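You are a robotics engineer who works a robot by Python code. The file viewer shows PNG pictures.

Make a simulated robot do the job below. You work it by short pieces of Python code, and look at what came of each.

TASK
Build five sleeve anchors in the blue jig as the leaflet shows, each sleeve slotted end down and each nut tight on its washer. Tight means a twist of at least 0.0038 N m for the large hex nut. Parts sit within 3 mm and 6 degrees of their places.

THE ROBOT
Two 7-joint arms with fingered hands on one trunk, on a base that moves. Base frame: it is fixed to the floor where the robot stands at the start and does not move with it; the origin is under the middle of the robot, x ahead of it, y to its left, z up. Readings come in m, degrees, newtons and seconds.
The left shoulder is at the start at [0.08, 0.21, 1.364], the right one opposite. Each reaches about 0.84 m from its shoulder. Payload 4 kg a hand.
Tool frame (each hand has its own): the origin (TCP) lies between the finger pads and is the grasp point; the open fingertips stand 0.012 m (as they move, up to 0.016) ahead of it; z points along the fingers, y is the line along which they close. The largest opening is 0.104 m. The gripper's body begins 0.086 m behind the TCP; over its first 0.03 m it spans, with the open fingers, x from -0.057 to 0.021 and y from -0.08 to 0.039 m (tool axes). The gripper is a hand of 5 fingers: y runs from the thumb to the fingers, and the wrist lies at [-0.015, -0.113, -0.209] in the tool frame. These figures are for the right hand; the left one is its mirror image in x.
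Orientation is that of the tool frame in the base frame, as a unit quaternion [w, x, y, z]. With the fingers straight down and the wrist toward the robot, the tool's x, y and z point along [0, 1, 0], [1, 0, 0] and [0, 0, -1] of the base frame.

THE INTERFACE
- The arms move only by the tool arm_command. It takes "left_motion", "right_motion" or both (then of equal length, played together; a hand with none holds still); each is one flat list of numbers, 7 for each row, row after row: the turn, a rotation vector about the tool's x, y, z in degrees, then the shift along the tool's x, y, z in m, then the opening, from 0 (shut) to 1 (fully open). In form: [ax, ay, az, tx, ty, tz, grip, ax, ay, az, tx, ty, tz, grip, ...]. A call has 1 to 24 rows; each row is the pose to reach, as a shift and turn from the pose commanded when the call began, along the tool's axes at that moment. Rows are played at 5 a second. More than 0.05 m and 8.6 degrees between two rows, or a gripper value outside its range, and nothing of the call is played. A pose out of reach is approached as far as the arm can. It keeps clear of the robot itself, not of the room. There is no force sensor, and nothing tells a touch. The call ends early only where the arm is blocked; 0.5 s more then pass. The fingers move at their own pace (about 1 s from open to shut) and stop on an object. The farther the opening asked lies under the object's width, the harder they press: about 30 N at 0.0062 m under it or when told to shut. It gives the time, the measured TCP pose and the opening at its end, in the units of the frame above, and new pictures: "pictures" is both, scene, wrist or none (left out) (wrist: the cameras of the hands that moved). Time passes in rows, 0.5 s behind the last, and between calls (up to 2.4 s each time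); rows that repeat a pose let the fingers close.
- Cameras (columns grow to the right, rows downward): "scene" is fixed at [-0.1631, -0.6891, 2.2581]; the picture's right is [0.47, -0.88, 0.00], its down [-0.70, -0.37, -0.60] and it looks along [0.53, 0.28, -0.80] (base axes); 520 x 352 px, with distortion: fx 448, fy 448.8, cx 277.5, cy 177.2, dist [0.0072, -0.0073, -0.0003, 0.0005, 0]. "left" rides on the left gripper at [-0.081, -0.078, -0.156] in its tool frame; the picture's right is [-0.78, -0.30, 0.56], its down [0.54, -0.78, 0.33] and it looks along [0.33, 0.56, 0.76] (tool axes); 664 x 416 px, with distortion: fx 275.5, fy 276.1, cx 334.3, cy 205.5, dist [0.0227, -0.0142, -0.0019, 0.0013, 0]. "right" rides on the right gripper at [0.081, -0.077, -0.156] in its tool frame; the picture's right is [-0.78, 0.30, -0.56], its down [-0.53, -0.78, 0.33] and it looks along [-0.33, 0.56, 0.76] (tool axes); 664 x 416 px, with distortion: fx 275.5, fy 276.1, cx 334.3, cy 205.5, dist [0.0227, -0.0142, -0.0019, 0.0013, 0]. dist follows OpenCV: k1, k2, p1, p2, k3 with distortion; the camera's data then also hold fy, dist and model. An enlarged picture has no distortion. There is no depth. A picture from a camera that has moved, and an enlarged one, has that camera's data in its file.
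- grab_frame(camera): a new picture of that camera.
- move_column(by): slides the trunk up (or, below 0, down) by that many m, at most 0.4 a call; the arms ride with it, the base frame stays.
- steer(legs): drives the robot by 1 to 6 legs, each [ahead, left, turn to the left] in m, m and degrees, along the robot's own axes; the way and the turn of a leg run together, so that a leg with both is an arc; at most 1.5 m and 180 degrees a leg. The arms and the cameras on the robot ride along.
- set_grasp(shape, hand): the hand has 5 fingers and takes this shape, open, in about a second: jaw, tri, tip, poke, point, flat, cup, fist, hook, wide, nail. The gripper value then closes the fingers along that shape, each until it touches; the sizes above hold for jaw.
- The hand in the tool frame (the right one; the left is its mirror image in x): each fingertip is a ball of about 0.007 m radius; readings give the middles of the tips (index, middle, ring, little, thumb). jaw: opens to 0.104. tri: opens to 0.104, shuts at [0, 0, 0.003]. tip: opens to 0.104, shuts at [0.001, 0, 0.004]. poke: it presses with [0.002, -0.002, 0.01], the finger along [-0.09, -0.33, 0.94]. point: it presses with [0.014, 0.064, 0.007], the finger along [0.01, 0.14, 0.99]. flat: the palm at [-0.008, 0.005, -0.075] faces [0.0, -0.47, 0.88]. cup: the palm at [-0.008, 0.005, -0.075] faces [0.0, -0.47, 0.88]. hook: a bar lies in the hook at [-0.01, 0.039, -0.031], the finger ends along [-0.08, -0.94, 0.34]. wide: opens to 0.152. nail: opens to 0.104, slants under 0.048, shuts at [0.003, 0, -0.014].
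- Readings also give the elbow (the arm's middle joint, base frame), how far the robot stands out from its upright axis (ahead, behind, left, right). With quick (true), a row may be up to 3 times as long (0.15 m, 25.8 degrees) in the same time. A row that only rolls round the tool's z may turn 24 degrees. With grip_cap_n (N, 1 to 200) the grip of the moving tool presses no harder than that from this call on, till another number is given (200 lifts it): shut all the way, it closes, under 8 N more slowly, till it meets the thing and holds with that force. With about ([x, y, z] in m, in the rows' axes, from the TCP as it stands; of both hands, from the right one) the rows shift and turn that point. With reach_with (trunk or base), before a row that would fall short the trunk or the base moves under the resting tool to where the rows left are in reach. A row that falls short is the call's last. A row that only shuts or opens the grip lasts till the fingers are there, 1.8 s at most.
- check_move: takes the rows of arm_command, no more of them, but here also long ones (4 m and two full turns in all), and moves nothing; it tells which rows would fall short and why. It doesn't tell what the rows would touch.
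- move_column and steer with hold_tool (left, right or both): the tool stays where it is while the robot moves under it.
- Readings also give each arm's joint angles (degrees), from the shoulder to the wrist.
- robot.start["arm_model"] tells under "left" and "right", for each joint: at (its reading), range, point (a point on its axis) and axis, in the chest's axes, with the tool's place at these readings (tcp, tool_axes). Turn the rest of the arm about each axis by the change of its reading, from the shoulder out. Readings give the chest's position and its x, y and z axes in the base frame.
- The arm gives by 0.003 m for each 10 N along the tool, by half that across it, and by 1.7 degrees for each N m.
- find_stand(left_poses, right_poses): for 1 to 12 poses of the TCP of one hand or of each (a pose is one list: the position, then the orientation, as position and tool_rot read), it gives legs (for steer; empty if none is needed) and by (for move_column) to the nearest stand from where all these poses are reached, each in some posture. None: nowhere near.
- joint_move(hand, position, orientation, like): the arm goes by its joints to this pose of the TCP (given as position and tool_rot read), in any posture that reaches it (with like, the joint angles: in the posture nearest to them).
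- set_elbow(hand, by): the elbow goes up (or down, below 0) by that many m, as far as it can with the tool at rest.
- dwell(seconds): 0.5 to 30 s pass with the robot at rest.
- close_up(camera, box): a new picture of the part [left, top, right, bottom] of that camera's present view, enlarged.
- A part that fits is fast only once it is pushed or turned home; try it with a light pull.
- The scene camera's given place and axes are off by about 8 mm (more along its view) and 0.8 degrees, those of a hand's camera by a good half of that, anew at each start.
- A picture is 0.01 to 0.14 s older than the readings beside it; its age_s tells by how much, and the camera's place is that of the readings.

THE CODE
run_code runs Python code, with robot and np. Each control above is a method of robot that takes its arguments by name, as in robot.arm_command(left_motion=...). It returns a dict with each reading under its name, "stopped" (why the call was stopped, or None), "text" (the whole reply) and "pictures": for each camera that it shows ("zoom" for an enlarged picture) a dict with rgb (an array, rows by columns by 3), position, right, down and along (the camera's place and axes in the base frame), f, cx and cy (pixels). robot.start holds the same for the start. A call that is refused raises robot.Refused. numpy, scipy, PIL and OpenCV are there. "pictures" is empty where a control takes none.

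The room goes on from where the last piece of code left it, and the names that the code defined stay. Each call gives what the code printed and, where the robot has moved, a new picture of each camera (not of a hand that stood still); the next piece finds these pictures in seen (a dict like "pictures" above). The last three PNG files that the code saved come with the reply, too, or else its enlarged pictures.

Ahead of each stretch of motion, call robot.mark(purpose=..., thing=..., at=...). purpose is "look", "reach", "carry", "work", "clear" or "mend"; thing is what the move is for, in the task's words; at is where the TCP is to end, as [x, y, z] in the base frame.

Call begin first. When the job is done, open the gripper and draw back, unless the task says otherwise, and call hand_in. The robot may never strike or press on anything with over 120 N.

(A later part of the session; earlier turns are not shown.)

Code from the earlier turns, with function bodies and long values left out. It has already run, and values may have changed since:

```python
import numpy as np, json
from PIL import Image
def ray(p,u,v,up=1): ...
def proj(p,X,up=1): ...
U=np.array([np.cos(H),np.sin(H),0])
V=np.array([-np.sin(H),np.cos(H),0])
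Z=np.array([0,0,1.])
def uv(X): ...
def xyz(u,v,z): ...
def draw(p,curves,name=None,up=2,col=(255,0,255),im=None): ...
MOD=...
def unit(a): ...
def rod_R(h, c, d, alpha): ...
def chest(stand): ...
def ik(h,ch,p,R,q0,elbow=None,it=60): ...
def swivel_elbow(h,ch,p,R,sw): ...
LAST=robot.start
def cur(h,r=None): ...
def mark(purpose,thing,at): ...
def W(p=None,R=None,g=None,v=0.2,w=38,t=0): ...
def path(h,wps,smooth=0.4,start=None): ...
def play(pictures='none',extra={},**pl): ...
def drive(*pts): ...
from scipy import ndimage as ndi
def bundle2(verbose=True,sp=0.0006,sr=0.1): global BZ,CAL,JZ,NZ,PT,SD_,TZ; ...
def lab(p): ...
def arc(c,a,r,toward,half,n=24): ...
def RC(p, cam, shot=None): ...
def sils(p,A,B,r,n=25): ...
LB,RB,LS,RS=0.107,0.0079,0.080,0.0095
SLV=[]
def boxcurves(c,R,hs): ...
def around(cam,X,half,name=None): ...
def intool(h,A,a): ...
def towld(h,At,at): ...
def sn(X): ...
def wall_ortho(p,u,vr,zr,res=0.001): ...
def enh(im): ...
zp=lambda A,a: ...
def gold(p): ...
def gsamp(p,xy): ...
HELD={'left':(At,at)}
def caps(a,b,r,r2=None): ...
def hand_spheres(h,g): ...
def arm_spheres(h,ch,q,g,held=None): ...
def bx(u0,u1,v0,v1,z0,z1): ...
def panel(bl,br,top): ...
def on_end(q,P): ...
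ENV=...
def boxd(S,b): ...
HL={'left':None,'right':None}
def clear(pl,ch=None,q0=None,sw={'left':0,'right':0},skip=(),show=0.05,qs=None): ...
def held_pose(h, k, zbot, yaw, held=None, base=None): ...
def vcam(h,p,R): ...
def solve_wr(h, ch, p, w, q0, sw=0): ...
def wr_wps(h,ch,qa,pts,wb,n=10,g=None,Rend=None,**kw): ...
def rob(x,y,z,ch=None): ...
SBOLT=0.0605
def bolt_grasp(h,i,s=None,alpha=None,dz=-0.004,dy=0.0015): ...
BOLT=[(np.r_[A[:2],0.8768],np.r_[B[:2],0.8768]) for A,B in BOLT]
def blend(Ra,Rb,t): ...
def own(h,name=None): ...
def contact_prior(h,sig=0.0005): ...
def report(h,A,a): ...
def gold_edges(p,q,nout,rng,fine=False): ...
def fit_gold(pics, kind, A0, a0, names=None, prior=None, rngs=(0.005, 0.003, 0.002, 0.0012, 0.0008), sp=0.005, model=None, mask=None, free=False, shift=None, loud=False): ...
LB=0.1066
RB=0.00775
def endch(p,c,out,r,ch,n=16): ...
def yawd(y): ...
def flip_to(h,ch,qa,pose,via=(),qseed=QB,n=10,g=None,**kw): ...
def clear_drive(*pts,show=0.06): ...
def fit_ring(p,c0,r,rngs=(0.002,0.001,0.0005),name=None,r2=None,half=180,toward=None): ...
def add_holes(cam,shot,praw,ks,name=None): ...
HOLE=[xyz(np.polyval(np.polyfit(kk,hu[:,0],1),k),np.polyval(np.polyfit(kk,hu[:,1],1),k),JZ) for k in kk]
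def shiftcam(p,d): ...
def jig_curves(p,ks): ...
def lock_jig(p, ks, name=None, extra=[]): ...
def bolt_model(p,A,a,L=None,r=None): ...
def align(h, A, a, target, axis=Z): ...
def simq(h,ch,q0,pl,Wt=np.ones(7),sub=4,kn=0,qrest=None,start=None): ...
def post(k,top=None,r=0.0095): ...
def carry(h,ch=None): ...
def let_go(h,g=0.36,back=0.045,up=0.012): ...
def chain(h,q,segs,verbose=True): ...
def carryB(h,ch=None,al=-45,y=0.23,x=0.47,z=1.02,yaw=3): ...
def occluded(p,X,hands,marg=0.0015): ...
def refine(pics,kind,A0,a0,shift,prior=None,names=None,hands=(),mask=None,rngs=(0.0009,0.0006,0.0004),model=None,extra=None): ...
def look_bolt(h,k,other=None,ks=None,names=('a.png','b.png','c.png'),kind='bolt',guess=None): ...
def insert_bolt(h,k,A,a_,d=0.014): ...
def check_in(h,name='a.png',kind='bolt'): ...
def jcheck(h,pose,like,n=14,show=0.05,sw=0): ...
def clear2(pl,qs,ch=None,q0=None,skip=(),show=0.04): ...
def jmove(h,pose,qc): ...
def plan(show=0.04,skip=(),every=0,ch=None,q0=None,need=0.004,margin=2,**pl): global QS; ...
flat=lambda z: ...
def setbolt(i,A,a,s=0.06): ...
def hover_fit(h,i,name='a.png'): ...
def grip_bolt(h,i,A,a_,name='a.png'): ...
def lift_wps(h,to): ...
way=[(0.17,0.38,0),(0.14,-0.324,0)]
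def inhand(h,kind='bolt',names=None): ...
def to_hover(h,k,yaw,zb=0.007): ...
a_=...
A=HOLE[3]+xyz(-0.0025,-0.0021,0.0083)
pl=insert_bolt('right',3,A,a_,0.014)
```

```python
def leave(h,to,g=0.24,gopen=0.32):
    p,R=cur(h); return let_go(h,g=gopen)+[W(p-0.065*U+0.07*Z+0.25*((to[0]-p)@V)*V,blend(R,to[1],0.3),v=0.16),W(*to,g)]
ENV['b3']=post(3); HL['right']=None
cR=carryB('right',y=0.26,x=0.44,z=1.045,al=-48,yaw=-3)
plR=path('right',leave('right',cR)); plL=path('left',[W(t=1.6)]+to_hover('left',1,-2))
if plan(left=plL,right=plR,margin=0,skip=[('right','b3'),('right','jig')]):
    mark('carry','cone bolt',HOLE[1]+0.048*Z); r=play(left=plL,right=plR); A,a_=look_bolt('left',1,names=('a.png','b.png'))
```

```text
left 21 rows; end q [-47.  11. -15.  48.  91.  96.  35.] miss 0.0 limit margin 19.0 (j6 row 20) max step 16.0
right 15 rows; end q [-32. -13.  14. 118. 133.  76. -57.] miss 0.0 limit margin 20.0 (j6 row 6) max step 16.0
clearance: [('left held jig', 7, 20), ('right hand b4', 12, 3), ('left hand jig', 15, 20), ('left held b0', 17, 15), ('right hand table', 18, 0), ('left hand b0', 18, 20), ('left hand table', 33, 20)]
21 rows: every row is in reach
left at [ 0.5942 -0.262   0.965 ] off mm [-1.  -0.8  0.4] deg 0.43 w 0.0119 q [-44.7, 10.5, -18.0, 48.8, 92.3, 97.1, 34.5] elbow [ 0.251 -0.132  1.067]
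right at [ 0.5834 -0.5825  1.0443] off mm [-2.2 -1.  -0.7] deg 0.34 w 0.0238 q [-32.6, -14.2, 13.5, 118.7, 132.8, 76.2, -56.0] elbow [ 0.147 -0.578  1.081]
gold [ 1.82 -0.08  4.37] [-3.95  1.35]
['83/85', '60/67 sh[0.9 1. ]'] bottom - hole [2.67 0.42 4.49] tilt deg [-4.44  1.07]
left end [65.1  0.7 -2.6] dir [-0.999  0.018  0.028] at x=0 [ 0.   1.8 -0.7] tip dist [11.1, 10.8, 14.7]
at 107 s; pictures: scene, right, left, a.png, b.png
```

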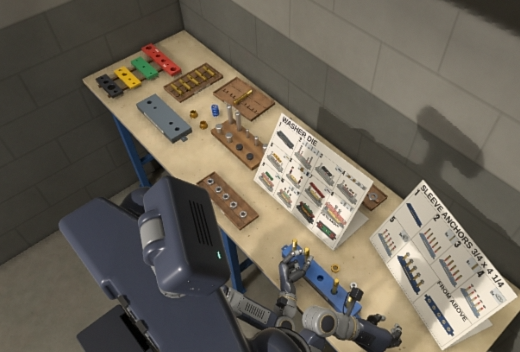

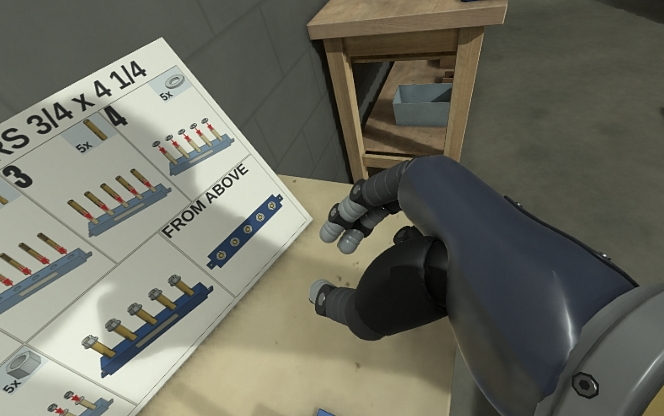

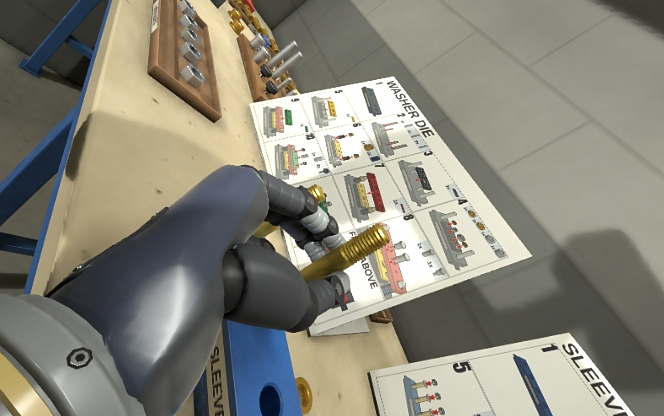

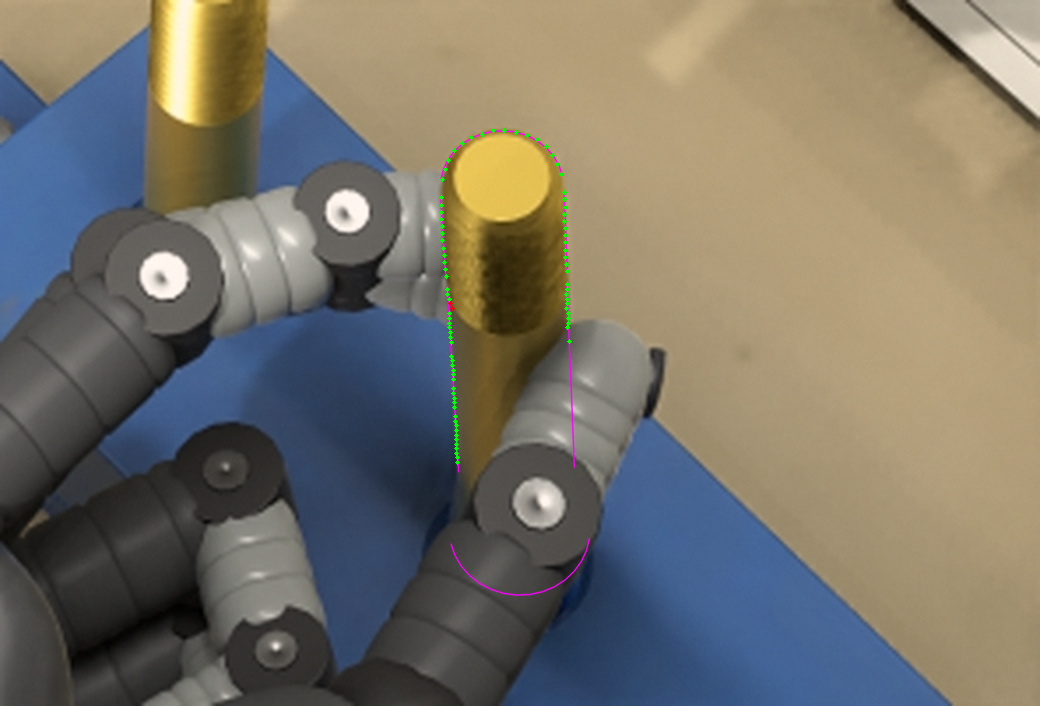

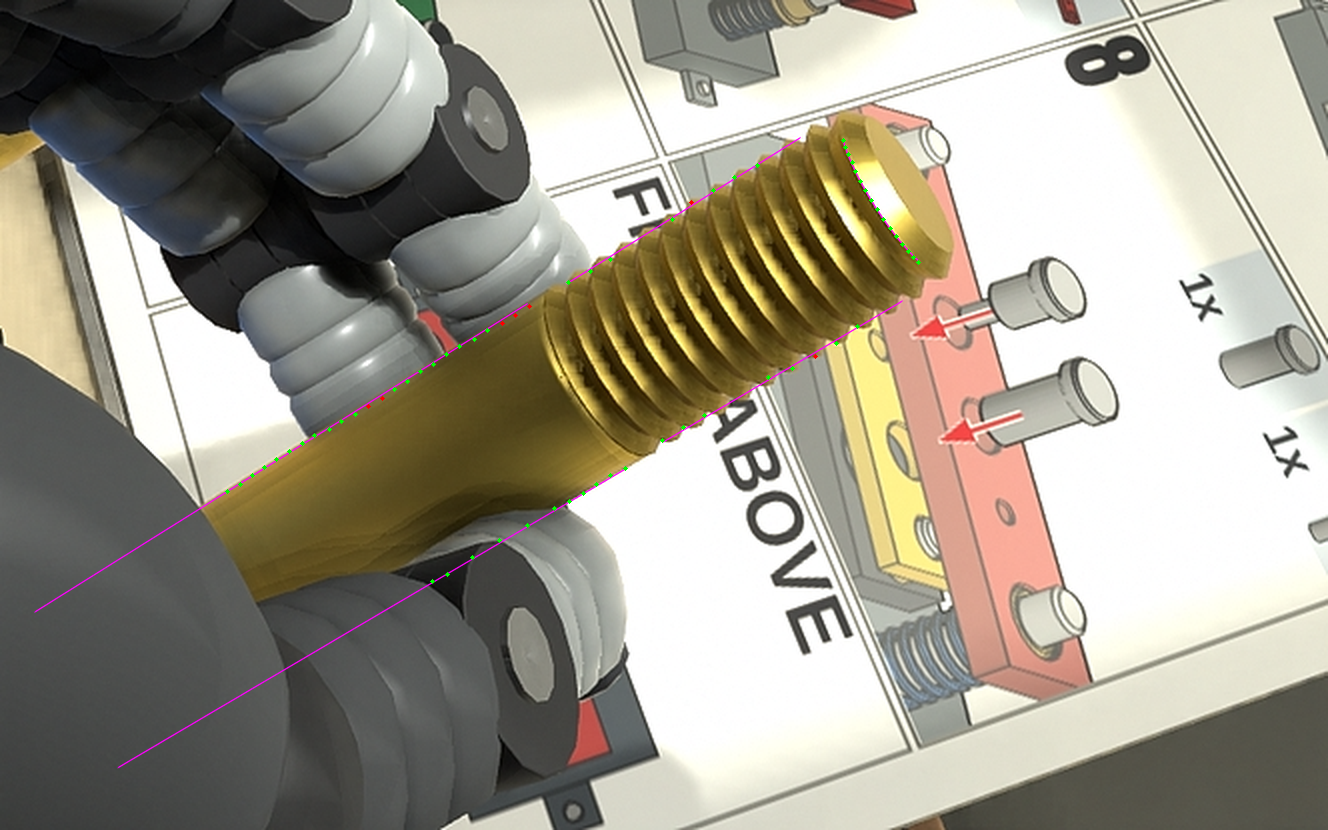

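```python
def bolt_model2(p,A,a,L=None,r=None):
    L=L or LB; r=r or RB; c=A+L*a; w=unit(p['position']-c); ct=w@a; rt=r+np.interp(abs(ct),[0.15,0.6],[-0.0004,0.00012])
    out=sils(p,A+0.020*a,A+0.076*a,r,40)+sils(p,A+0.080*a,A+0.103*a,rt,10)+[endch(p,A,-a,0.0095,0.0006)]
    out+=[arc(c,a,0.0064,w,70,16)]
    out+=[arc(c-0.0014*a,a,0.00785,-w,80,20)] if abs(w@Z)>0.8 else [arc(c,a,0.0064,-w,60,20),arc(c-0.0014*a,a,0.00785,w,60,14)]
    return out
def top_search(p,A,a,model=bolt_model2,sel=slice(5,None),rng=0.004):
    L=lab(p); G=np.sqrt(sum(ndi.sobel(L[...,c],0)**2+ndi.sobel(L[...,c],1)**2 for c in range(3))); G=np.sqrt(G); ts=np.arange(-rng,rng,0.0001); S=[]
    for t in ts:
        S.append(np.prod([ndi.map_coordinates(G,proj(p,c)[:,::-1].T,order=1).mean() for c in model(p,A+t*a,a)[sel]]))
    return ts[int(np.argmax(S))]
def look_bolt(h,k,names=('a.png','b.png')):
    A,a_=towld(h,*HELD[h]); pics=[RC(around('scene',[A,A+a_*LB],0.022),'scene'),own(h)]; sh=[0,0.001]
    A,a_,info=fit_gold(pics,'bolt',A,a_,shift=sh,prior=contact_prior(h,0.0015),mask=lambda p,X,k:np.arange(len(X))<(len(X) if k==0 else 104))
    for it in range(2):
        t=top_search(pics[1],A,a_); A=A+t*a_; z0=A[2]
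        A,a_,info=fit_gold(pics,'bolt',A,a_,shift=sh,prior=lambda A,a:np.r_[contact_prior(h,0.0015)(A,a),(A[2]-z0)/0.0001],mask=lambda p,X,k:np.arange(len(X))<(len(X) if k==0 else 104),rngs=(0.003,0.0015,0.0008))
        print('axial',round(t*1000,1),(uv(A-HOLE[k])*1000).round(2),np.degrees(uv(a_)[:2]).round(2))
    A,a_,info=refine(pics,'bolt',A,a_,sh,contact_prior(h,0.0015),names,hands=[h],model=bolt_model2)
    print(info,'bottom - hole',(uv(A-HOLE[k])*1000).round(2),'tilt deg',np.degrees(uv(a_)[:2]).round(2)); HELD[h]=report(h,A,a_); return A,a_
A,a_=look_bolt('left',1)
```

```text
axial -3.1 [3.12 0.71 2.03] [-4.11  1.35]
axial -0.3 [3.16 0.82 1.73] [-4.06  1.34]
['80/81', '66/79 sh[0.1 1.8]'] bottom - hole [3.07 0.64 2.55] tilt deg [-4.19  1.3 ]
left end [67.1  0.9 -2.4] dir [-0.999  0.022  0.032] at x=0 [ 0.   2.4 -0.2] tip dist [10.4, 10.1, 15.1]
at 107 s; pictures: a.png, b.png
```

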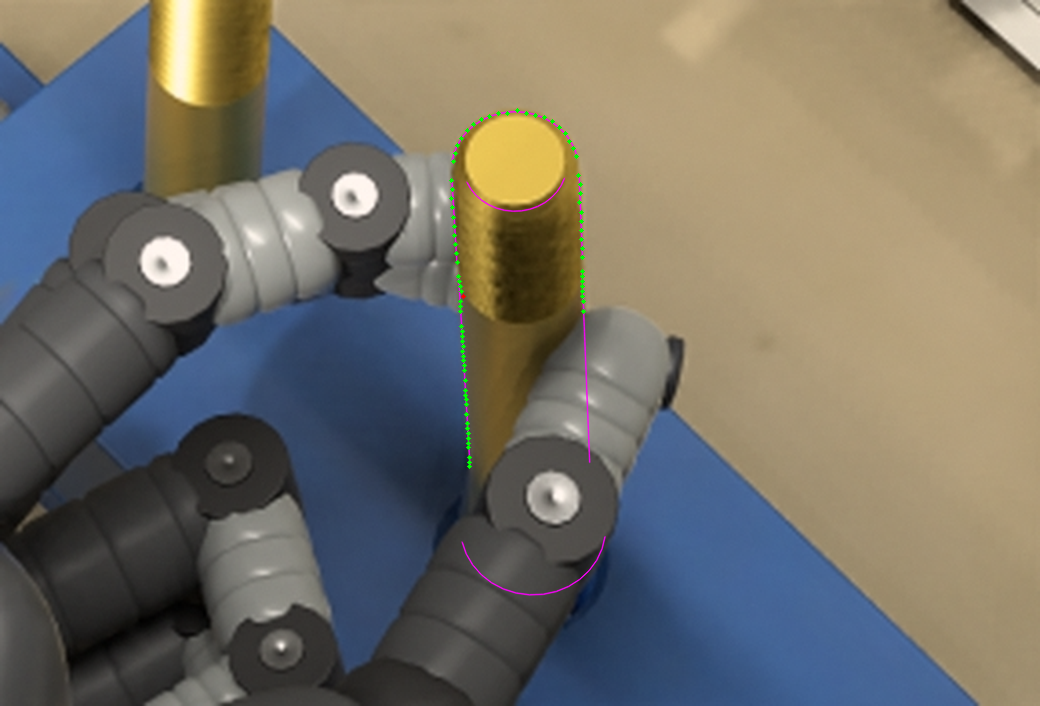

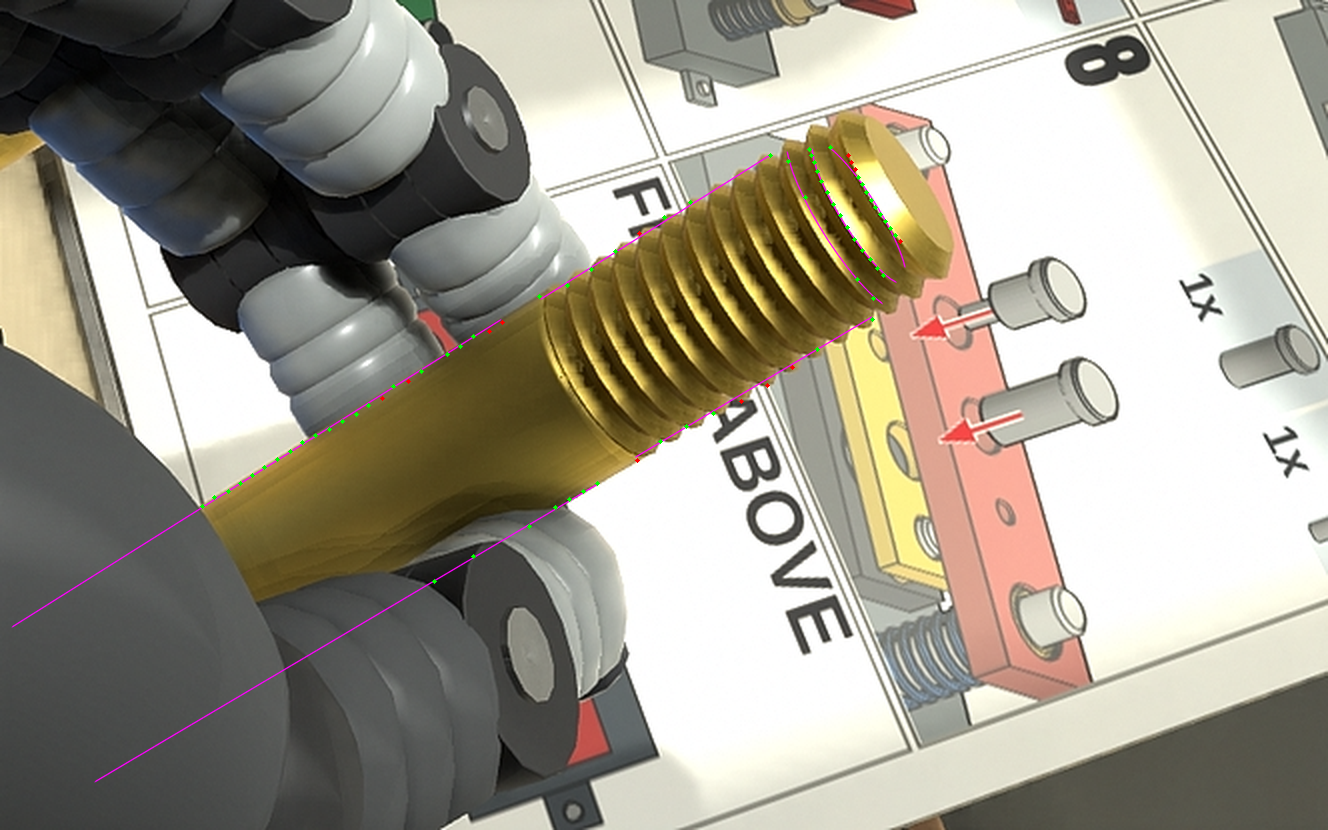

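```python
def look_bolt(h,k,face,names=('a.png','b.png')):
    A,a_=towld(h,*HELD[h]); pics=[RC(around('scene',[A,A+a_*LB],0.022),'scene'),own(h)]; sh=[0,0.001]
    o,d=ray(pics[1],*face,2); e=unit(a_-d*(a_@d))
    pr=lambda A,a:np.r_[contact_prior(h,0.0015)(A,a),((A+LB*a-o)@e)/0.0002]
    A=A-a_*((A+LB*a_-o)@e)/(a_@e); mk=lambda p,X,k:np.arange(len(X))<(len(X) if k==0 else 104)
    A,a_,info=fit_gold(pics,'bolt',A,a_,shift=sh,prior=pr,mask=mk)
    A,a_,info=refine(pics,'bolt',A,a_,sh,pr,names,hands=[h],mask=mk)
    print(info,'bottom - hole',(uv(A-HOLE[k])*1000).round(2),'tilt deg',np.degrees(uv(a_)[:2]).round(2)); HELD[h]=report(h,A,a_); return A,a_
A,a_=look_bolt('left',1,(908,190))
```

```text
['77/81', '41/49 sh[0.6 0.7]'] bottom - hole [ 1.82 -0.45  6.2 ] tilt deg [-4.34  1.18]
left end [63.4 -0.2 -3.2] dir [-0.999  0.02   0.03 ] at x=0 [ 0.   1.  -1.3] tip dist [12.0, 11.8, 14.1]
at 107 s; pictures: a.png, b.png
```

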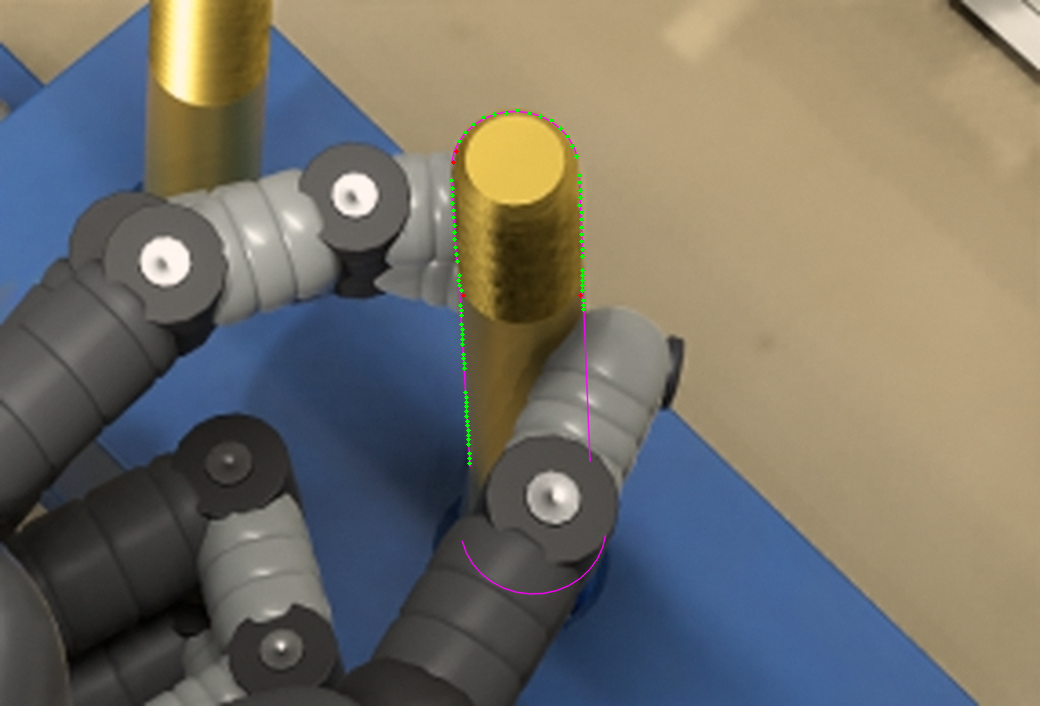

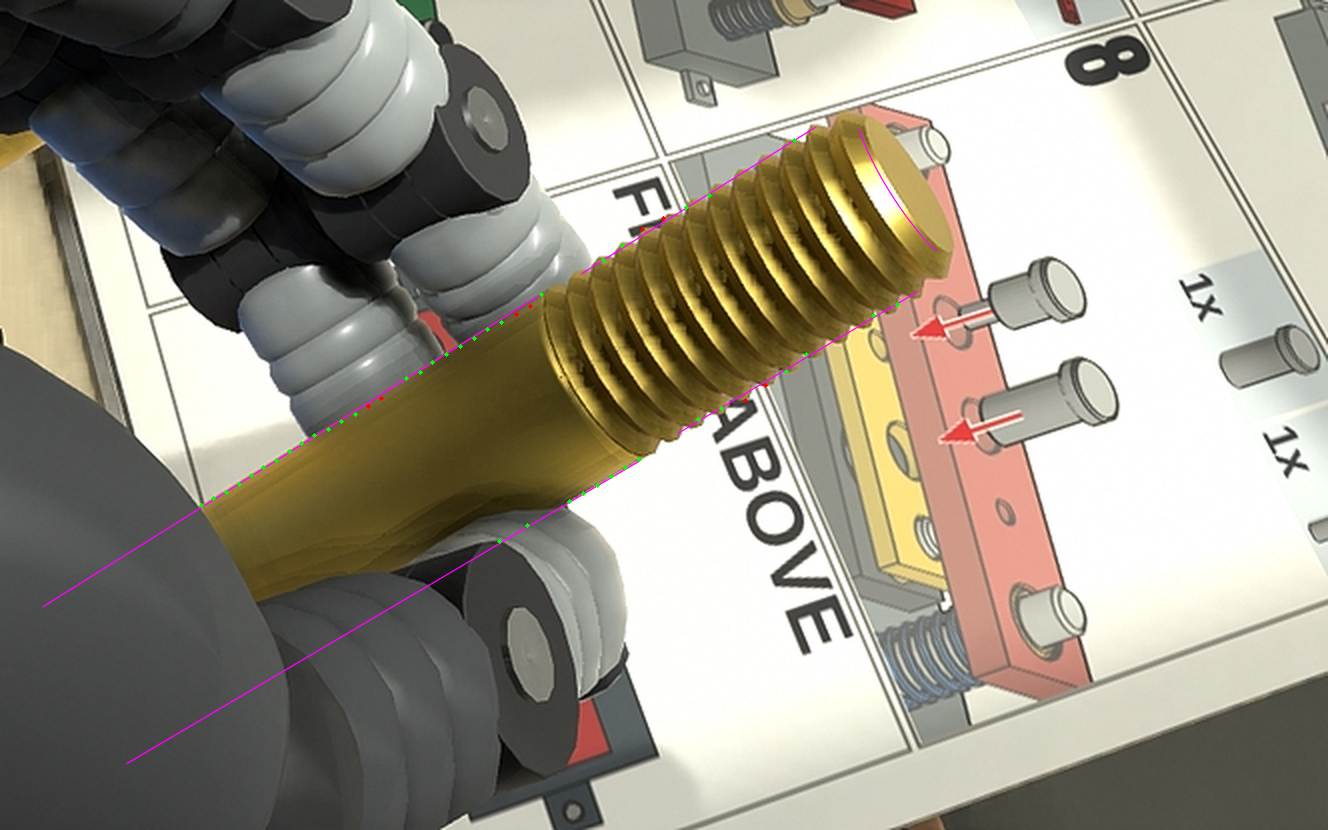

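```python
pl=insert_bolt('left',1,A,a_,0.014); r=play(left=pl); check_in('left')
```

```text
clearance: [('left hand jig', 4, 0)]
left at [ 0.5998 -0.2628  0.9449] off mm [2.6 0.1 0. ] deg 0.29 w 0.0119 q [-45.3, 11.6, -17.6, 46.1, 95.0, 95.4, 33.0] elbow [ 0.254 -0.138  1.066]
at 109 s; pictures: scene, left, a.png
```

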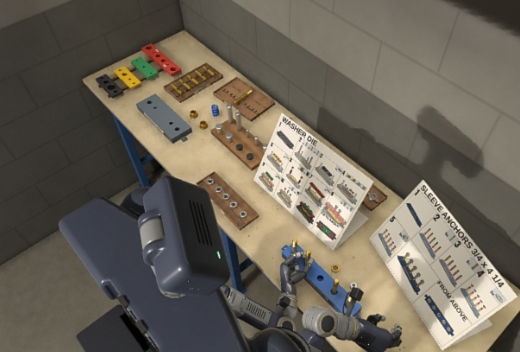

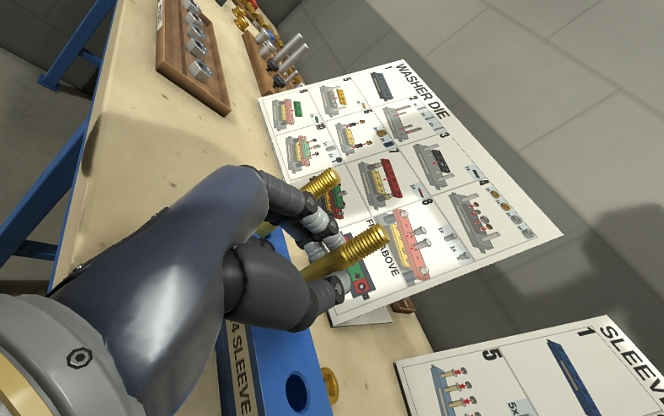

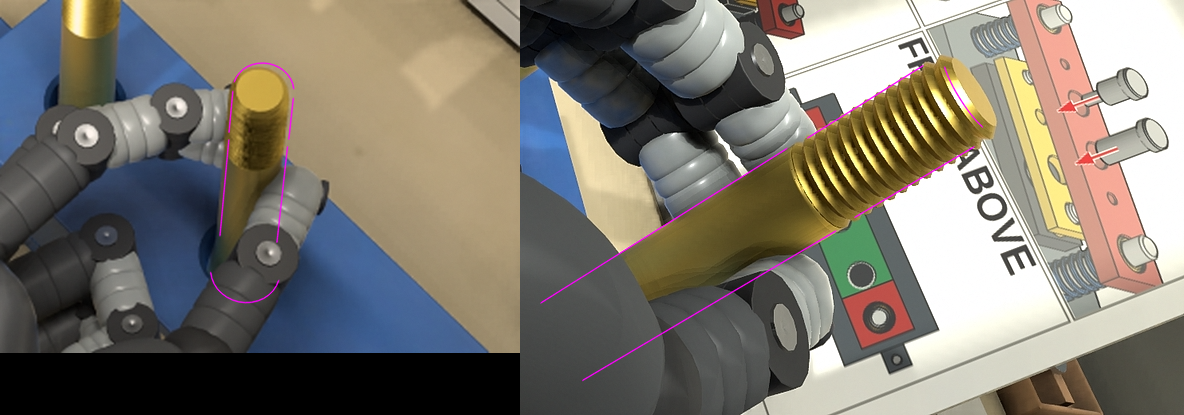

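```python
for h in ('left','right'): print(h,np.degrees(MOD[h]['rng']).round(0).tolist())
print({k:v for k,v in LAST.items() if k not in ('text','pictures')})
print(SLV); print([uv(b) for b in BOLT[2]], SBOLT)
for k,b in ENV.items(): print(k,uv(b[0]).round(3),b[2].round(3))
print(uv(ENV['table'][0]))
```

```text
left [[-107.0, 107.0], [-66.0, 124.0], [-147.0, 147.0], [2.0, 147.0], [-164.0, 164.0], [-115.0, 115.0], [-172.0, 172.0]]
right [[-107.0, 107.0], [-66.0, 124.0], [-147.0, 147.0], [2.0, 147.0], [-164.0, 164.0], [-115.0, 115.0], [-172.0, 172.0]]
{'stopped': None, 'time_s': 108.9, 'left_position': [0.4769, -0.4488, 0.9449], 'left_tool_rot': [0.707, 0.138, 0.681, -0.128], 'left_grip_width': 0.0119, 'left_shape': 'tri', 'left_fingertips': [[-0.0078, 0.0126, 0.0026], [0.0085, 0.0116, 0.0033], [0.0243, -0.0048, -0.0665], [0.0366, -0.0053, -0.0696], [0.0007, -0.0125, 0.0027]], 'left_joint angles': [-45.3, 11.6, -17.6, 46.1, 95.0, 95.4, 33.0], 'left_elbow': [0.1925, -0.2154, 1.0659], 'right_position': [0.3542, -0.7445, 1.0444], 'right_tool_rot': [0.055, 0.904, -0.13, 0.404], 'right_grip_width': 0.0238, 'right_shape': 'tri', 'right_fingertips': [[0.009, 0.019, 0.004], [-0.0078, 0.0195, 0.0042], [-0.025, -0.0072, -0.0549], [-0.0359, -0.008, -0.0618], [-0.0001, -0.0198, 0.0036]], 'right_joint angles': [-32.6, -14.2, 13.5, 118.8, 132.8, 76.2, -56.0], 'right_elbow': [-0.0559, -0.5941, 1.0806], "left joints allow a turn about the tool's z of": [210.0, -220.0], 'trunk travel left (down, up)': [-0.739, 0.101], 'robot x, y, heading': [0.0265, -0.3536, -19.3], 'stands out': [0.471, 0.27, 0.301, 0.32], 'chest position': [0.0274, -0.3535, 1.3655], 'chest axes': [[0.944, -0.3298, -0.0014], [0.3298, 0.944, 0.0005], [0.0012, -0.001, 1.0]]}
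[(array([0.9719, 0.425 , 0.8765]), array([0.9982, 0.5026, 0.8742])), (array([1.0156, 0.4102, 0.8768]), array([1.0415, 0.487 , 0.8756])), (array([1.0593, 0.396 , 0.877 ]), array([1.087 , 0.4736, 0.8738])), (array([1.1017, 0.3805, 0.8786]), array([1.1276, 0.4565, 0.8777])), (array([1.1451, 0.3658, 0.8788]), array([1.1694, 0.441 , 0.8796]))]
[array([0.9101, 0.5218, 0.8781]), array([1.0163, 0.5309, 0.8781])] 0.0605
table [0.778 0.16  0.831] [0.303 0.99  0.031]
wall [1.189 0.    1.25 ] [0.111 2.    1.25 ]
lwall [0.5   1.277 1.25 ] [1.5   0.122 1.25 ]
card1 [ 0.786 -0.063  0.993] [0.21  0.152 0.003]
card2 [ 0.853 -0.548  0.989] [0.211 0.15  0.003]
posts [0.822 0.407 0.918] [0.012 0.043 0.059]
block [0.791 0.334 0.893] [0.064 0.146 0.034]
spring [0.818 0.545 0.886] [0.017 0.02  0.026]
die [0.635 0.665 0.88 ] [0.055 0.165 0.02 ]
plates [0.7   1.007 0.88 ] [0.18  0.142 0.02 ]
jig [ 0.596 -0.324  0.878] [0.03  0.156 0.017]
nuttray [0.566 0.14  0.873] [0.046 0.14  0.014]
b0 [ 0.596 -0.2    0.937] [0.009 0.01  0.041]
b4 [ 0.595 -0.448  0.937] [0.009 0.01  0.041]
b3 [ 0.596 -0.386  0.937] [0.009 0.01  0.041]
[0.7775 0.16   0.8306]
at 109 s; pictures: none, as the robot has not moved
```

```python
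def both(h,stand,p,R,sws=(-20,0,20,40,60)):
    ch=chest(stand); out=[]
    for sw in sws:
        E,d=swivel_elbow(h,ch,p,R,sw); best=None
        for seed in ([-30,5,0,60,60,60,45],[-30,5,0,60,0,-60,0],[-30,5,0,60,120,60,-45],[-30,5,0,60,-90,60,90],[-30,5,0,60,-90,-60,-90]):
            q,err,P=ik(h,ch,p,R,np.radians(seed),E)
            sc=err*10+np.linalg.norm(P[3]-E)
            if best is None or sc<best[0]: best=(sc,q,err,P)
            if sc<0.03: break
        _,q,err,P=best; q=np.degrees(q); w=lambda a:(a+180)%360-180; q2=q.copy(); q2[4]=w(q[4]+180); q2[5]*=-1; q2[6]=w(q[6]+180)
        qa,qb=(q,q2) if q[5]<0 else (q2,q)
        print(f'  {h} sw{sw} d={d:.3f} e={err*1000:.1f} arm={q[:4].round(0)} A={qa[4:].round(0)} B={qb[4:].round(0)} elbow={uv(P[3]).round(2)}')
SJ=(0.145,-0.322,0,1.364)
for h,k in (('right',4),('right',2),('left',0),('left',2)):
  for al in (0,20):
    R=rod_R(h,-Z,yawd(0),al); p=HOLE[k]+0.06*Z; print(h,k,'alpha',al); both(h,SJ,p,R,(0,25,50))
for h,i,st in (('right',0,(0.25,0.9,0,1.364)),('right',0,(0.3,0.72,0,1.364)),('right',0,(0.35,0.6,30,1.364)),('left',4,(0.43,0.6,0,1.364)),('left',1,(0.35,0.72,0,1.364))):
    c=(SLV[i][0]+SLV[i][1])/2
    for al in (0,20):
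        R=rod_R(h,-V if h=='right' else V,-Z,al); print(h,i,st,al); both(h,st,c,R,(0,25,50))
```

```text
right 4 alpha 0
  right sw0 d=0.495 e=0.0 arm=[-43.   0.  -8.  61.] A=[ -91.  -88. -152.] B=[89. 88. 28.] elbow=[ 0.21 -0.55  1.06]
  right sw25 d=0.495 e=0.0 arm=[ 27.  13. -99.  61.] A=[ -70. -100. -150.] B=[110. 100.  30.] elbow=[ 0.27 -0.58  1.07]
  right sw50 d=0.495 e=0.0 arm=[  17.   25. -111.   61.] A=[ -46. -111. -143.] B=[134. 111.  37.] elbow=[ 0.34 -0.59  1.1 ]
right 4 alpha 20
  right sw0 d=0.438 e=0.0 arm=[-43.  -3.  -5.  79.] A=[ -75.  -84. -180.] B=[105.  84.   0.] elbow=[ 0.2  -0.56  1.07]
  right sw25 d=0.438 e=0.0 arm=[-106.   -5.   52.   79.] A=[ -70.  -88. -178.] B=[110.  88.   2.] elbow=[ 0.22 -0.57  1.07]
  right sw50 d=0.438 e=0.0 arm=[-106.   -5.   52.   79.] A=[ -70.  -88. -178.] B=[110.  88.   2.] elbow=[ 0.22 -0.57  1.07]
right 2 alpha 0
  right sw0 d=0.557 e=0.0 arm=[-63.  22.   0.  37.] A=[ -85.  -98. -148.] B=[95. 98. 32.] elbow=[ 0.26 -0.45  1.08]
  right sw25 d=0.557 e=0.0 arm=[-44.  25. -41.  37.] A=[ -61. -106. -146.] B=[119. 106.  34.] elbow=[ 0.31 -0.46  1.09]
  right sw50 d=0.557 e=0.0 arm=[-35.  31. -73.  37.] A=[ -35. -112. -140.] B=[145. 112.  40.] elbow=[ 0.36 -0.46  1.1 ]
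right 2 alpha 20
  right sw0 d=0.506 e=0.0 arm=[-62.  17.   0.  58.] A=[ -72.  -96. -175.] B=[108.  96.   5.] elbow=[ 0.25 -0.47  1.07]
  right sw25 d=0.506 e=0.0 arm=[-30.  23. -52.  58.] A=[ -49. -106. -169.] B=[131. 106.  11.] elbow=[ 0.32 -0.49  1.08]
  right sw50 d=0.506 e=0.0 arm=[-20.  34. -83.  58.] A=[ -23. -113. -158.] B=[157. 113.  22.] elbow=[ 0.38 -0.49  1.11]
left 0 alpha 0
  left sw0 d=0.497 e=0.0 arm=[-44.   1.  -7.  61.] A=[ -91.  -88. -152.] B=[89. 88. 28.] elbow=[ 0.21 -0.1   1.06]
  left sw25 d=0.497 e=0.0 arm=[ 23.  13. -96.  61.] A=[ -69. -100. -150.] B=[111. 100.  30.] elbow=[ 0.28 -0.07  1.07]
  left sw50 d=0.497 e=0.0 arm=[  15.   25. -109.   61.] A=[ -46. -111. -143.] B=[134. 111.  37.] elbow=[ 0.35 -0.06  1.1 ]
left 0 alpha 20
  left sw0 d=0.440 e=0.0 arm=[-42.  -2.  -7.  78.] A=[ -75.  -84. -180.] B=[105.  84.   0.] elbow=[ 0.2  -0.09  1.07]
  left sw25 d=0.440 e=0.0 arm=[-106.   -4.   52.   78.] A=[ -71.  -88. -179.] B=[109.  88.   1.] elbow=[ 0.22 -0.08  1.07]
  left sw50 d=0.440 e=0.0 arm=[-106.   -4.   52.   78.] A=[ -71.  -88. -179.] B=[109.  88.   1.] elbow=[ 0.22 -0.08  1.07]
left 2 alpha 0
  left sw0 d=0.559 e=0.0 arm=[-63.  23.   0.  35.] A=[ -85.  -99. -148.] B=[95. 99. 32.] elbow=[ 0.27 -0.2   1.08]
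  left sw25 d=0.559 e=0.0 arm=[-46.  26. -39.  35.] A=[ -60. -106. -146.] B=[120. 106.  34.] elbow=[ 0.31 -0.19  1.09]
  left sw50 d=0.559 e=0.0 arm=[-37.  32. -71.  35.] A=[ -35. -111. -140.] B=[145. 111.  40.] elbow=[ 0.36 -0.19  1.11]
left 2 alpha 20
  left sw0 d=0.509 e=0.0 arm=[-62.  18.   0.  57.] A=[ -72.  -96. -175.] B=[108.  96.   5.] elbow=[ 0.26 -0.18  1.07]
  left sw25 d=0.509 e=0.0 arm=[-32.  23. -51.  57.] A=[ -49. -106. -169.] B=[131. 106.  11.] elbow=[ 0.32 -0.15  1.08]
  left sw50 d=0.509 e=0.0 arm=[-22.  34. -82.  57.] A=[ -23. -113. -158.] B=[157. 113.  22.] elbow=[ 0.38 -0.15  1.11]
right 0 (0.25, 0.9, 0, 1.364) 0
  right sw0 d=0.438 e=0.0 arm=[-11.  11.   0.  79.] A=[ -8. -53.  13.] B=[ 172.   53. -167.] elbow=[0.36 0.7  1.07]
  right sw25 d=0.438 e=0.0 arm=[ 39.  21. -68.  79.] A=[  0. -55.  33.] B=[-180.   55. -147.] elbow=[0.39 0.61 1.08]
  right sw50 d=0.438 e=0.0 arm=[ 45.  36. -92.  79.] A=[  8. -53.  52.] B=[-172.   53. -128.] elbow=[0.44 0.55 1.12]
right 0 (0.25, 0.9, 0, 1.364) 20
  right sw0 d=0.459 e=0.0 arm=[-22.  15.   0.  73.] A=[-33. -61.  25.] B=[ 147.   61. -155.] elbow=[0.38 0.71 1.07]
  right sw25 d=0.459 e=0.0 arm=[ 19.  22. -59.  73.] A=[-19. -68.  39.] B=[ 161.   68. -141.] elbow=[0.42 0.64 1.08]
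  right sw50 d=0.459 e=0.0 arm=[ 28.  37. -87.  73.] A=[ -5. -71.  55.] B=[ 175.   71. -125.] elbow=[0.48 0.59 1.12]
right 0 (0.3, 0.72, 0, 1.364) 0
  right sw0 d=0.465 e=0.0 arm=[-41.  17.   0.  71.] A=[-26. -62.  48.] B=[ 154.   62. -132.] elbow=[0.43 0.56 1.07]
  right sw25 d=0.465 e=0.0 arm=[ -4.  24. -55.  71.] A=[-13. -66.  63.] B=[ 167.   66. -117.] elbow=[0.49 0.5  1.09]
  right sw50 d=0.465 e=0.0 arm=[  6.  38. -84.  71.] A=[  2. -68.  79.] B=[-178.   68. -101.] elbow=[0.56 0.47 1.13]
right 0 (0.3, 0.72, 0, 1.364) 20
  right sw0 d=0.510 e=0.0 arm=[-48.  28.   0.  56.] A=[-41. -74.  50.] B=[ 139.   74. -130.] elbow=[0.46 0.6  1.09]
  right sw25 d=0.510 e=0.0 arm=[-26.  32. -41.  56.] A=[-21. -80.  60.] B=[ 159.   80. -120.] elbow=[0.51 0.56 1.1 ]
  right sw50 d=0.510 e=0.0 arm=[-15.  42. -72.  56.] A=[ -1. -82.  72.] B=[ 179.   82. -108.] elbow=[0.57 0.54 1.14]
right 0 (0.35, 0.6, 30, 1.364) 0
  right sw0 d=0.429 e=0.0 arm=[-35.   9.   0.  81.] A=[-34. -75.  70.] B=[ 146.   75. -110.] elbow=[0.53 0.48 1.06]
  right sw25 d=0.429 e=0.0 arm=[ 20.  19. -73.  81.] A=[-18. -82.  84.] B=[162.  82. -96.] elbow=[0.62 0.45 1.08]
  right sw50 d=0.429 e=0.0 arm=[ 24.  36. -95.  81.] A=[ -1. -85. 101.] B=[179.  85. -79.] elbow=[0.7  0.46 1.12]
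right 0 (0.35, 0.6, 30, 1.364) 20
  right sw0 d=0.486 e=0.0 arm=[-40.  21.   0.  64.] A=[-41. -90.  64.] B=[ 139.   90. -116.] elbow=[0.55 0.54 1.08]
  right sw25 d=0.486 e=0.0 arm=[-10.  27. -48.  64.] A=[-19. -96.  76.] B=[ 161.   96. -104.] elbow=[0.63 0.53 1.09]
  right sw50 d=0.486 e=0.0 arm=[  1.  39. -79.  64.] A=[  4. -98.  89.] B=[-176.   98.  -91.] elbow=[0.69 0.53 1.13]
left 4 (0.43, 0.6, 0, 1.364) 0
  left sw0 d=0.434 e=0.0 arm=[-5. 10. -0. 80.] A=[ -4. -54.   6.] B=[ 176.   54. -174.] elbow=[0.54 0.81 1.07]
  left sw25 d=0.434 e=0.0 arm=[ 46.  20. -69.  80.] A=[  4. -54.  26.] B=[-176.   54. -154.] elbow=[0.56 0.89 1.08]
  left sw50 d=0.434 e=0.0 arm=[ 52.  36. -93.  80.] A=[ 11. -52.  46.] B=[-169.   52. -134.] elbow=[0.6  0.96 1.12]
left 4 (0.43, 0.6, 0, 1.364) 20
  left sw0 d=0.449 e=0.0 arm=[-17.  13.   0.  76.] A=[-30. -59.  19.] B=[ 150.   59. -161.] elbow=[0.55 0.8  1.07]
  left sw25 d=0.449 e=0.0 arm=[ 28.  22. -63.  76.] A=[-18. -65.  35.] B=[ 162.   65. -145.] elbow=[0.59 0.87 1.08]
  left sw50 d=0.449 e=0.0 arm=[ 36.  36. -89.  76.] A=[ -5. -68.  51.] B=[ 175.   68. -129.] elbow=[0.64 0.93 1.12]
left 1 (0.35, 0.72, 0, 1.364) 0
  left sw0 d=0.421 e=0.0 arm=[-31.   7.   3.  84.] A=[-20. -58.  33.] B=[ 160.   58. -147.] elbow=[0.44 0.92 1.06]
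  left sw25 d=0.421 e=0.0 arm=[ 33.  19. -79.  84.] A=[-10. -62.  52.] B=[ 170.   62. -128.] elbow=[0.49 1.   1.08]
  left sw50 d=0.421 e=0.0 arm=[ 34.  35. -98.  84.] A=[  0. -64.  71.] B=[-180.   64. -109.] elbow=[0.56 1.05 1.12]
left 1 (0.35, 0.72, 0, 1.364) 20
  left sw0 d=0.456 e=0.0 arm=[-39.  14.   0.  74.] A=[-38. -71.  39.] B=[ 142.   71. -141.] elbow=[0.47 0.9  1.07]
  left sw25 d=0.456 e=0.0 arm=[  4.  22. -60.  74.] A=[-22. -78.  52.] B=[ 158.   78. -128.] elbow=[0.53 0.95 1.08]
  left sw50 d=0.456 e=0.0 arm=[ 12.  37. -88.  74.] A=[ -4. -82.  67.] B=[ 176.   82. -113.] elbow=[0.6  0.99 1.12]
at 109 s; pictures: none, as the robot has not moved
```

```python
ENV['b1']=post(1); HL['left']=None
to=carryB('left',y=0.29)
pl=path('left',leave('left',to))
if plan(left=pl,skip=('b1',),margin=0,need=0.002):
    mark('clear','cone bolt',to[0]); r=play(left=pl)
    ps=RC(around('scene',[HOLE[0],HOLE[4],HOLE[0]+0.08*Z,HOLE[4]+0.08*Z],0.02),'scene')
    draw(ps,sum([bolt_model(ps,HOLE[k]-0.026*Z,Z) for k in (0,1,3,4)],[]),'a.png')
```

```text
left 16 rows; end q [-25.  -5.  14. 108. 133.  75. -59.] miss 0.0 limit margin 16.0 (j6 row 6) max step 14.0
clearance: [('left hand jig', 1, 0), ('left hand b0', 13, 3), ('left hand table', 22, 0)]
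16 rows: every row is in reach
NOT OK
at 109 s; pictures: scene
```

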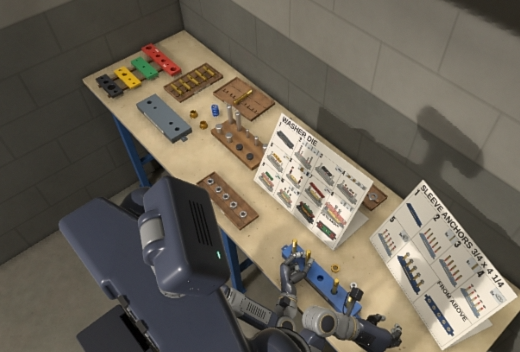

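```python
if plan(left=pl,skip=('b1',),margin=0,need=0.0):
    mark('clear','cone bolt',to[0]); r=play(left=pl)
    ps=RC(around('scene',[HOLE[0],HOLE[4],HOLE[0]+0.08*Z,HOLE[4]+0.08*Z],0.02),'scene')
    draw(ps,sum([bolt_model(ps,HOLE[k]-0.026*Z,Z) for k in (0,1,3,4)],[]),'a.png')
```

```text
left 16 rows; end q [-25.  -5.  14. 108. 133.  75. -59.] miss 0.0 limit margin 16.0 (j6 row 6) max step 14.0
clearance: [('left hand jig', 1, 0), ('left hand b0', 13, 3), ('left hand table', 22, 0)]
16 rows: every row is in reach
left at [ 0.6116 -0.0311  1.0201] off mm [-1.1 -0.1  0.1] deg 0.28 w 0.0254 q [-25.6, -5.4, 14.9, 108.9, 133.4, 75.0, -59.7] elbow [ 0.175 -0.099  1.071]
at 113 s; pictures: scene, left, a.png
```

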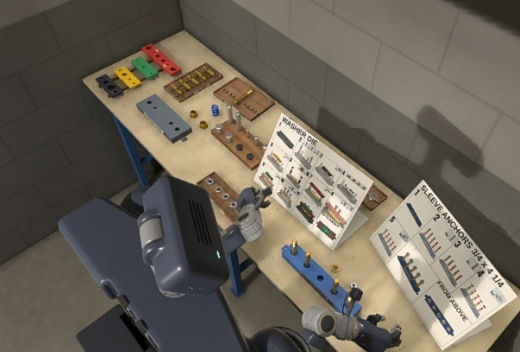

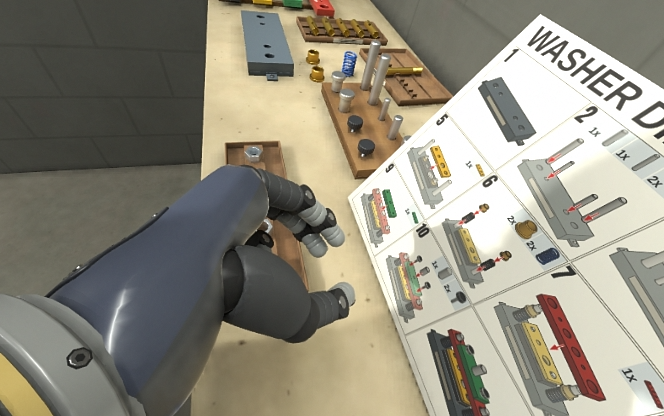

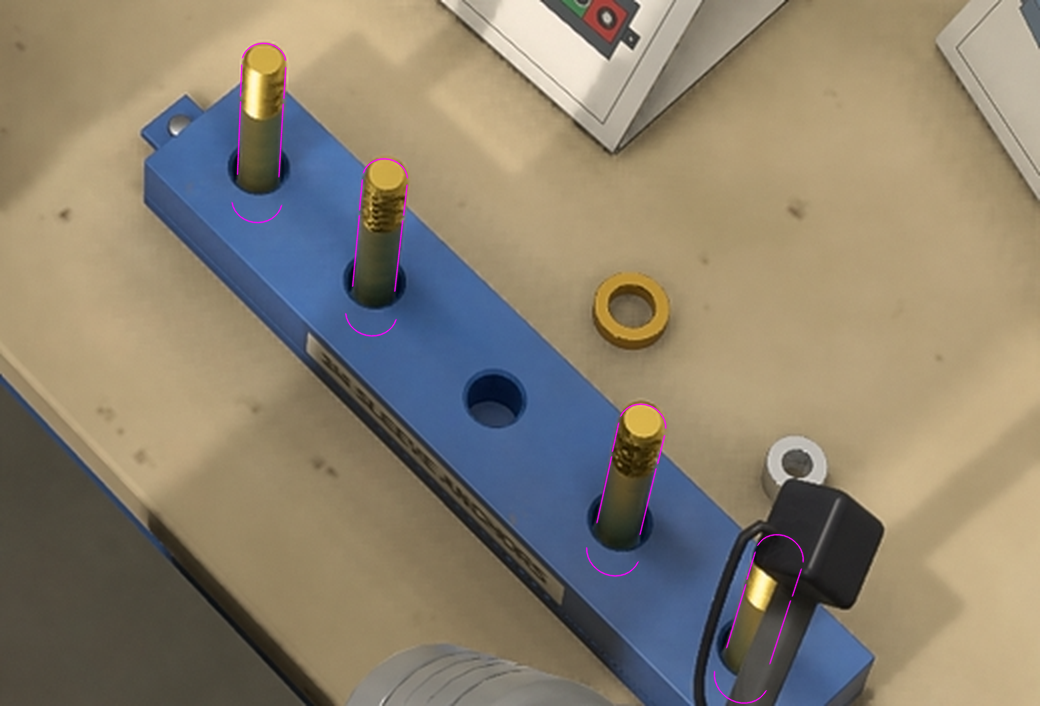

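```python
pts=[xyz(0.73,0.70,TZ),xyz(1.0,0.70,TZ),xyz(0.73,0.84,TZ+0.03),xyz(1.0,0.84,TZ+0.03)]
sl_s=around('scene',pts,0.01); sl_l=around('left',pts,0.01)
Image.fromarray(sl_s['rgb']).resize((sl_s['rgb'].shape[1]*2,sl_s['rgb'].shape[0]*2),Image.LANCZOS).save('a.png')
Image.fromarray(sl_l['rgb']).resize((sl_l['rgb'].shape[1]*2,sl_l['rgb'].shape[0]*2),Image.LANCZOS).save('b.png')
print(clear_drive((0.17,0.38,0),(0.47,0.54,0)))
print([ (uv(a).round(4),uv(b).round(4)) for a,b in SLV])
```

```text
drive clearance: [('base leg 0', 32), ('right hand card1', 42), ('right hand b0', 53), ('right hand b4', 53), ('right hand b1', 53), ('right hand b3', 53)]
0.0319198613878634
[(array([0.773 , 0.7264, 0.8765]), array([0.7717, 0.8083, 0.8742])), (array([0.8191, 0.7271, 0.8768]), array([0.8178, 0.8081, 0.8756])), (array([0.8651, 0.7284, 0.877 ]), array([0.8651, 0.8108, 0.8738])), (array([0.9102, 0.728 , 0.8786]), array([0.9091, 0.8083, 0.8777])), (array([0.9561, 0.7287, 0.8788]), array([0.9537, 0.8077, 0.8796]))]
at 113 s; pictures: a.png, b.png
```

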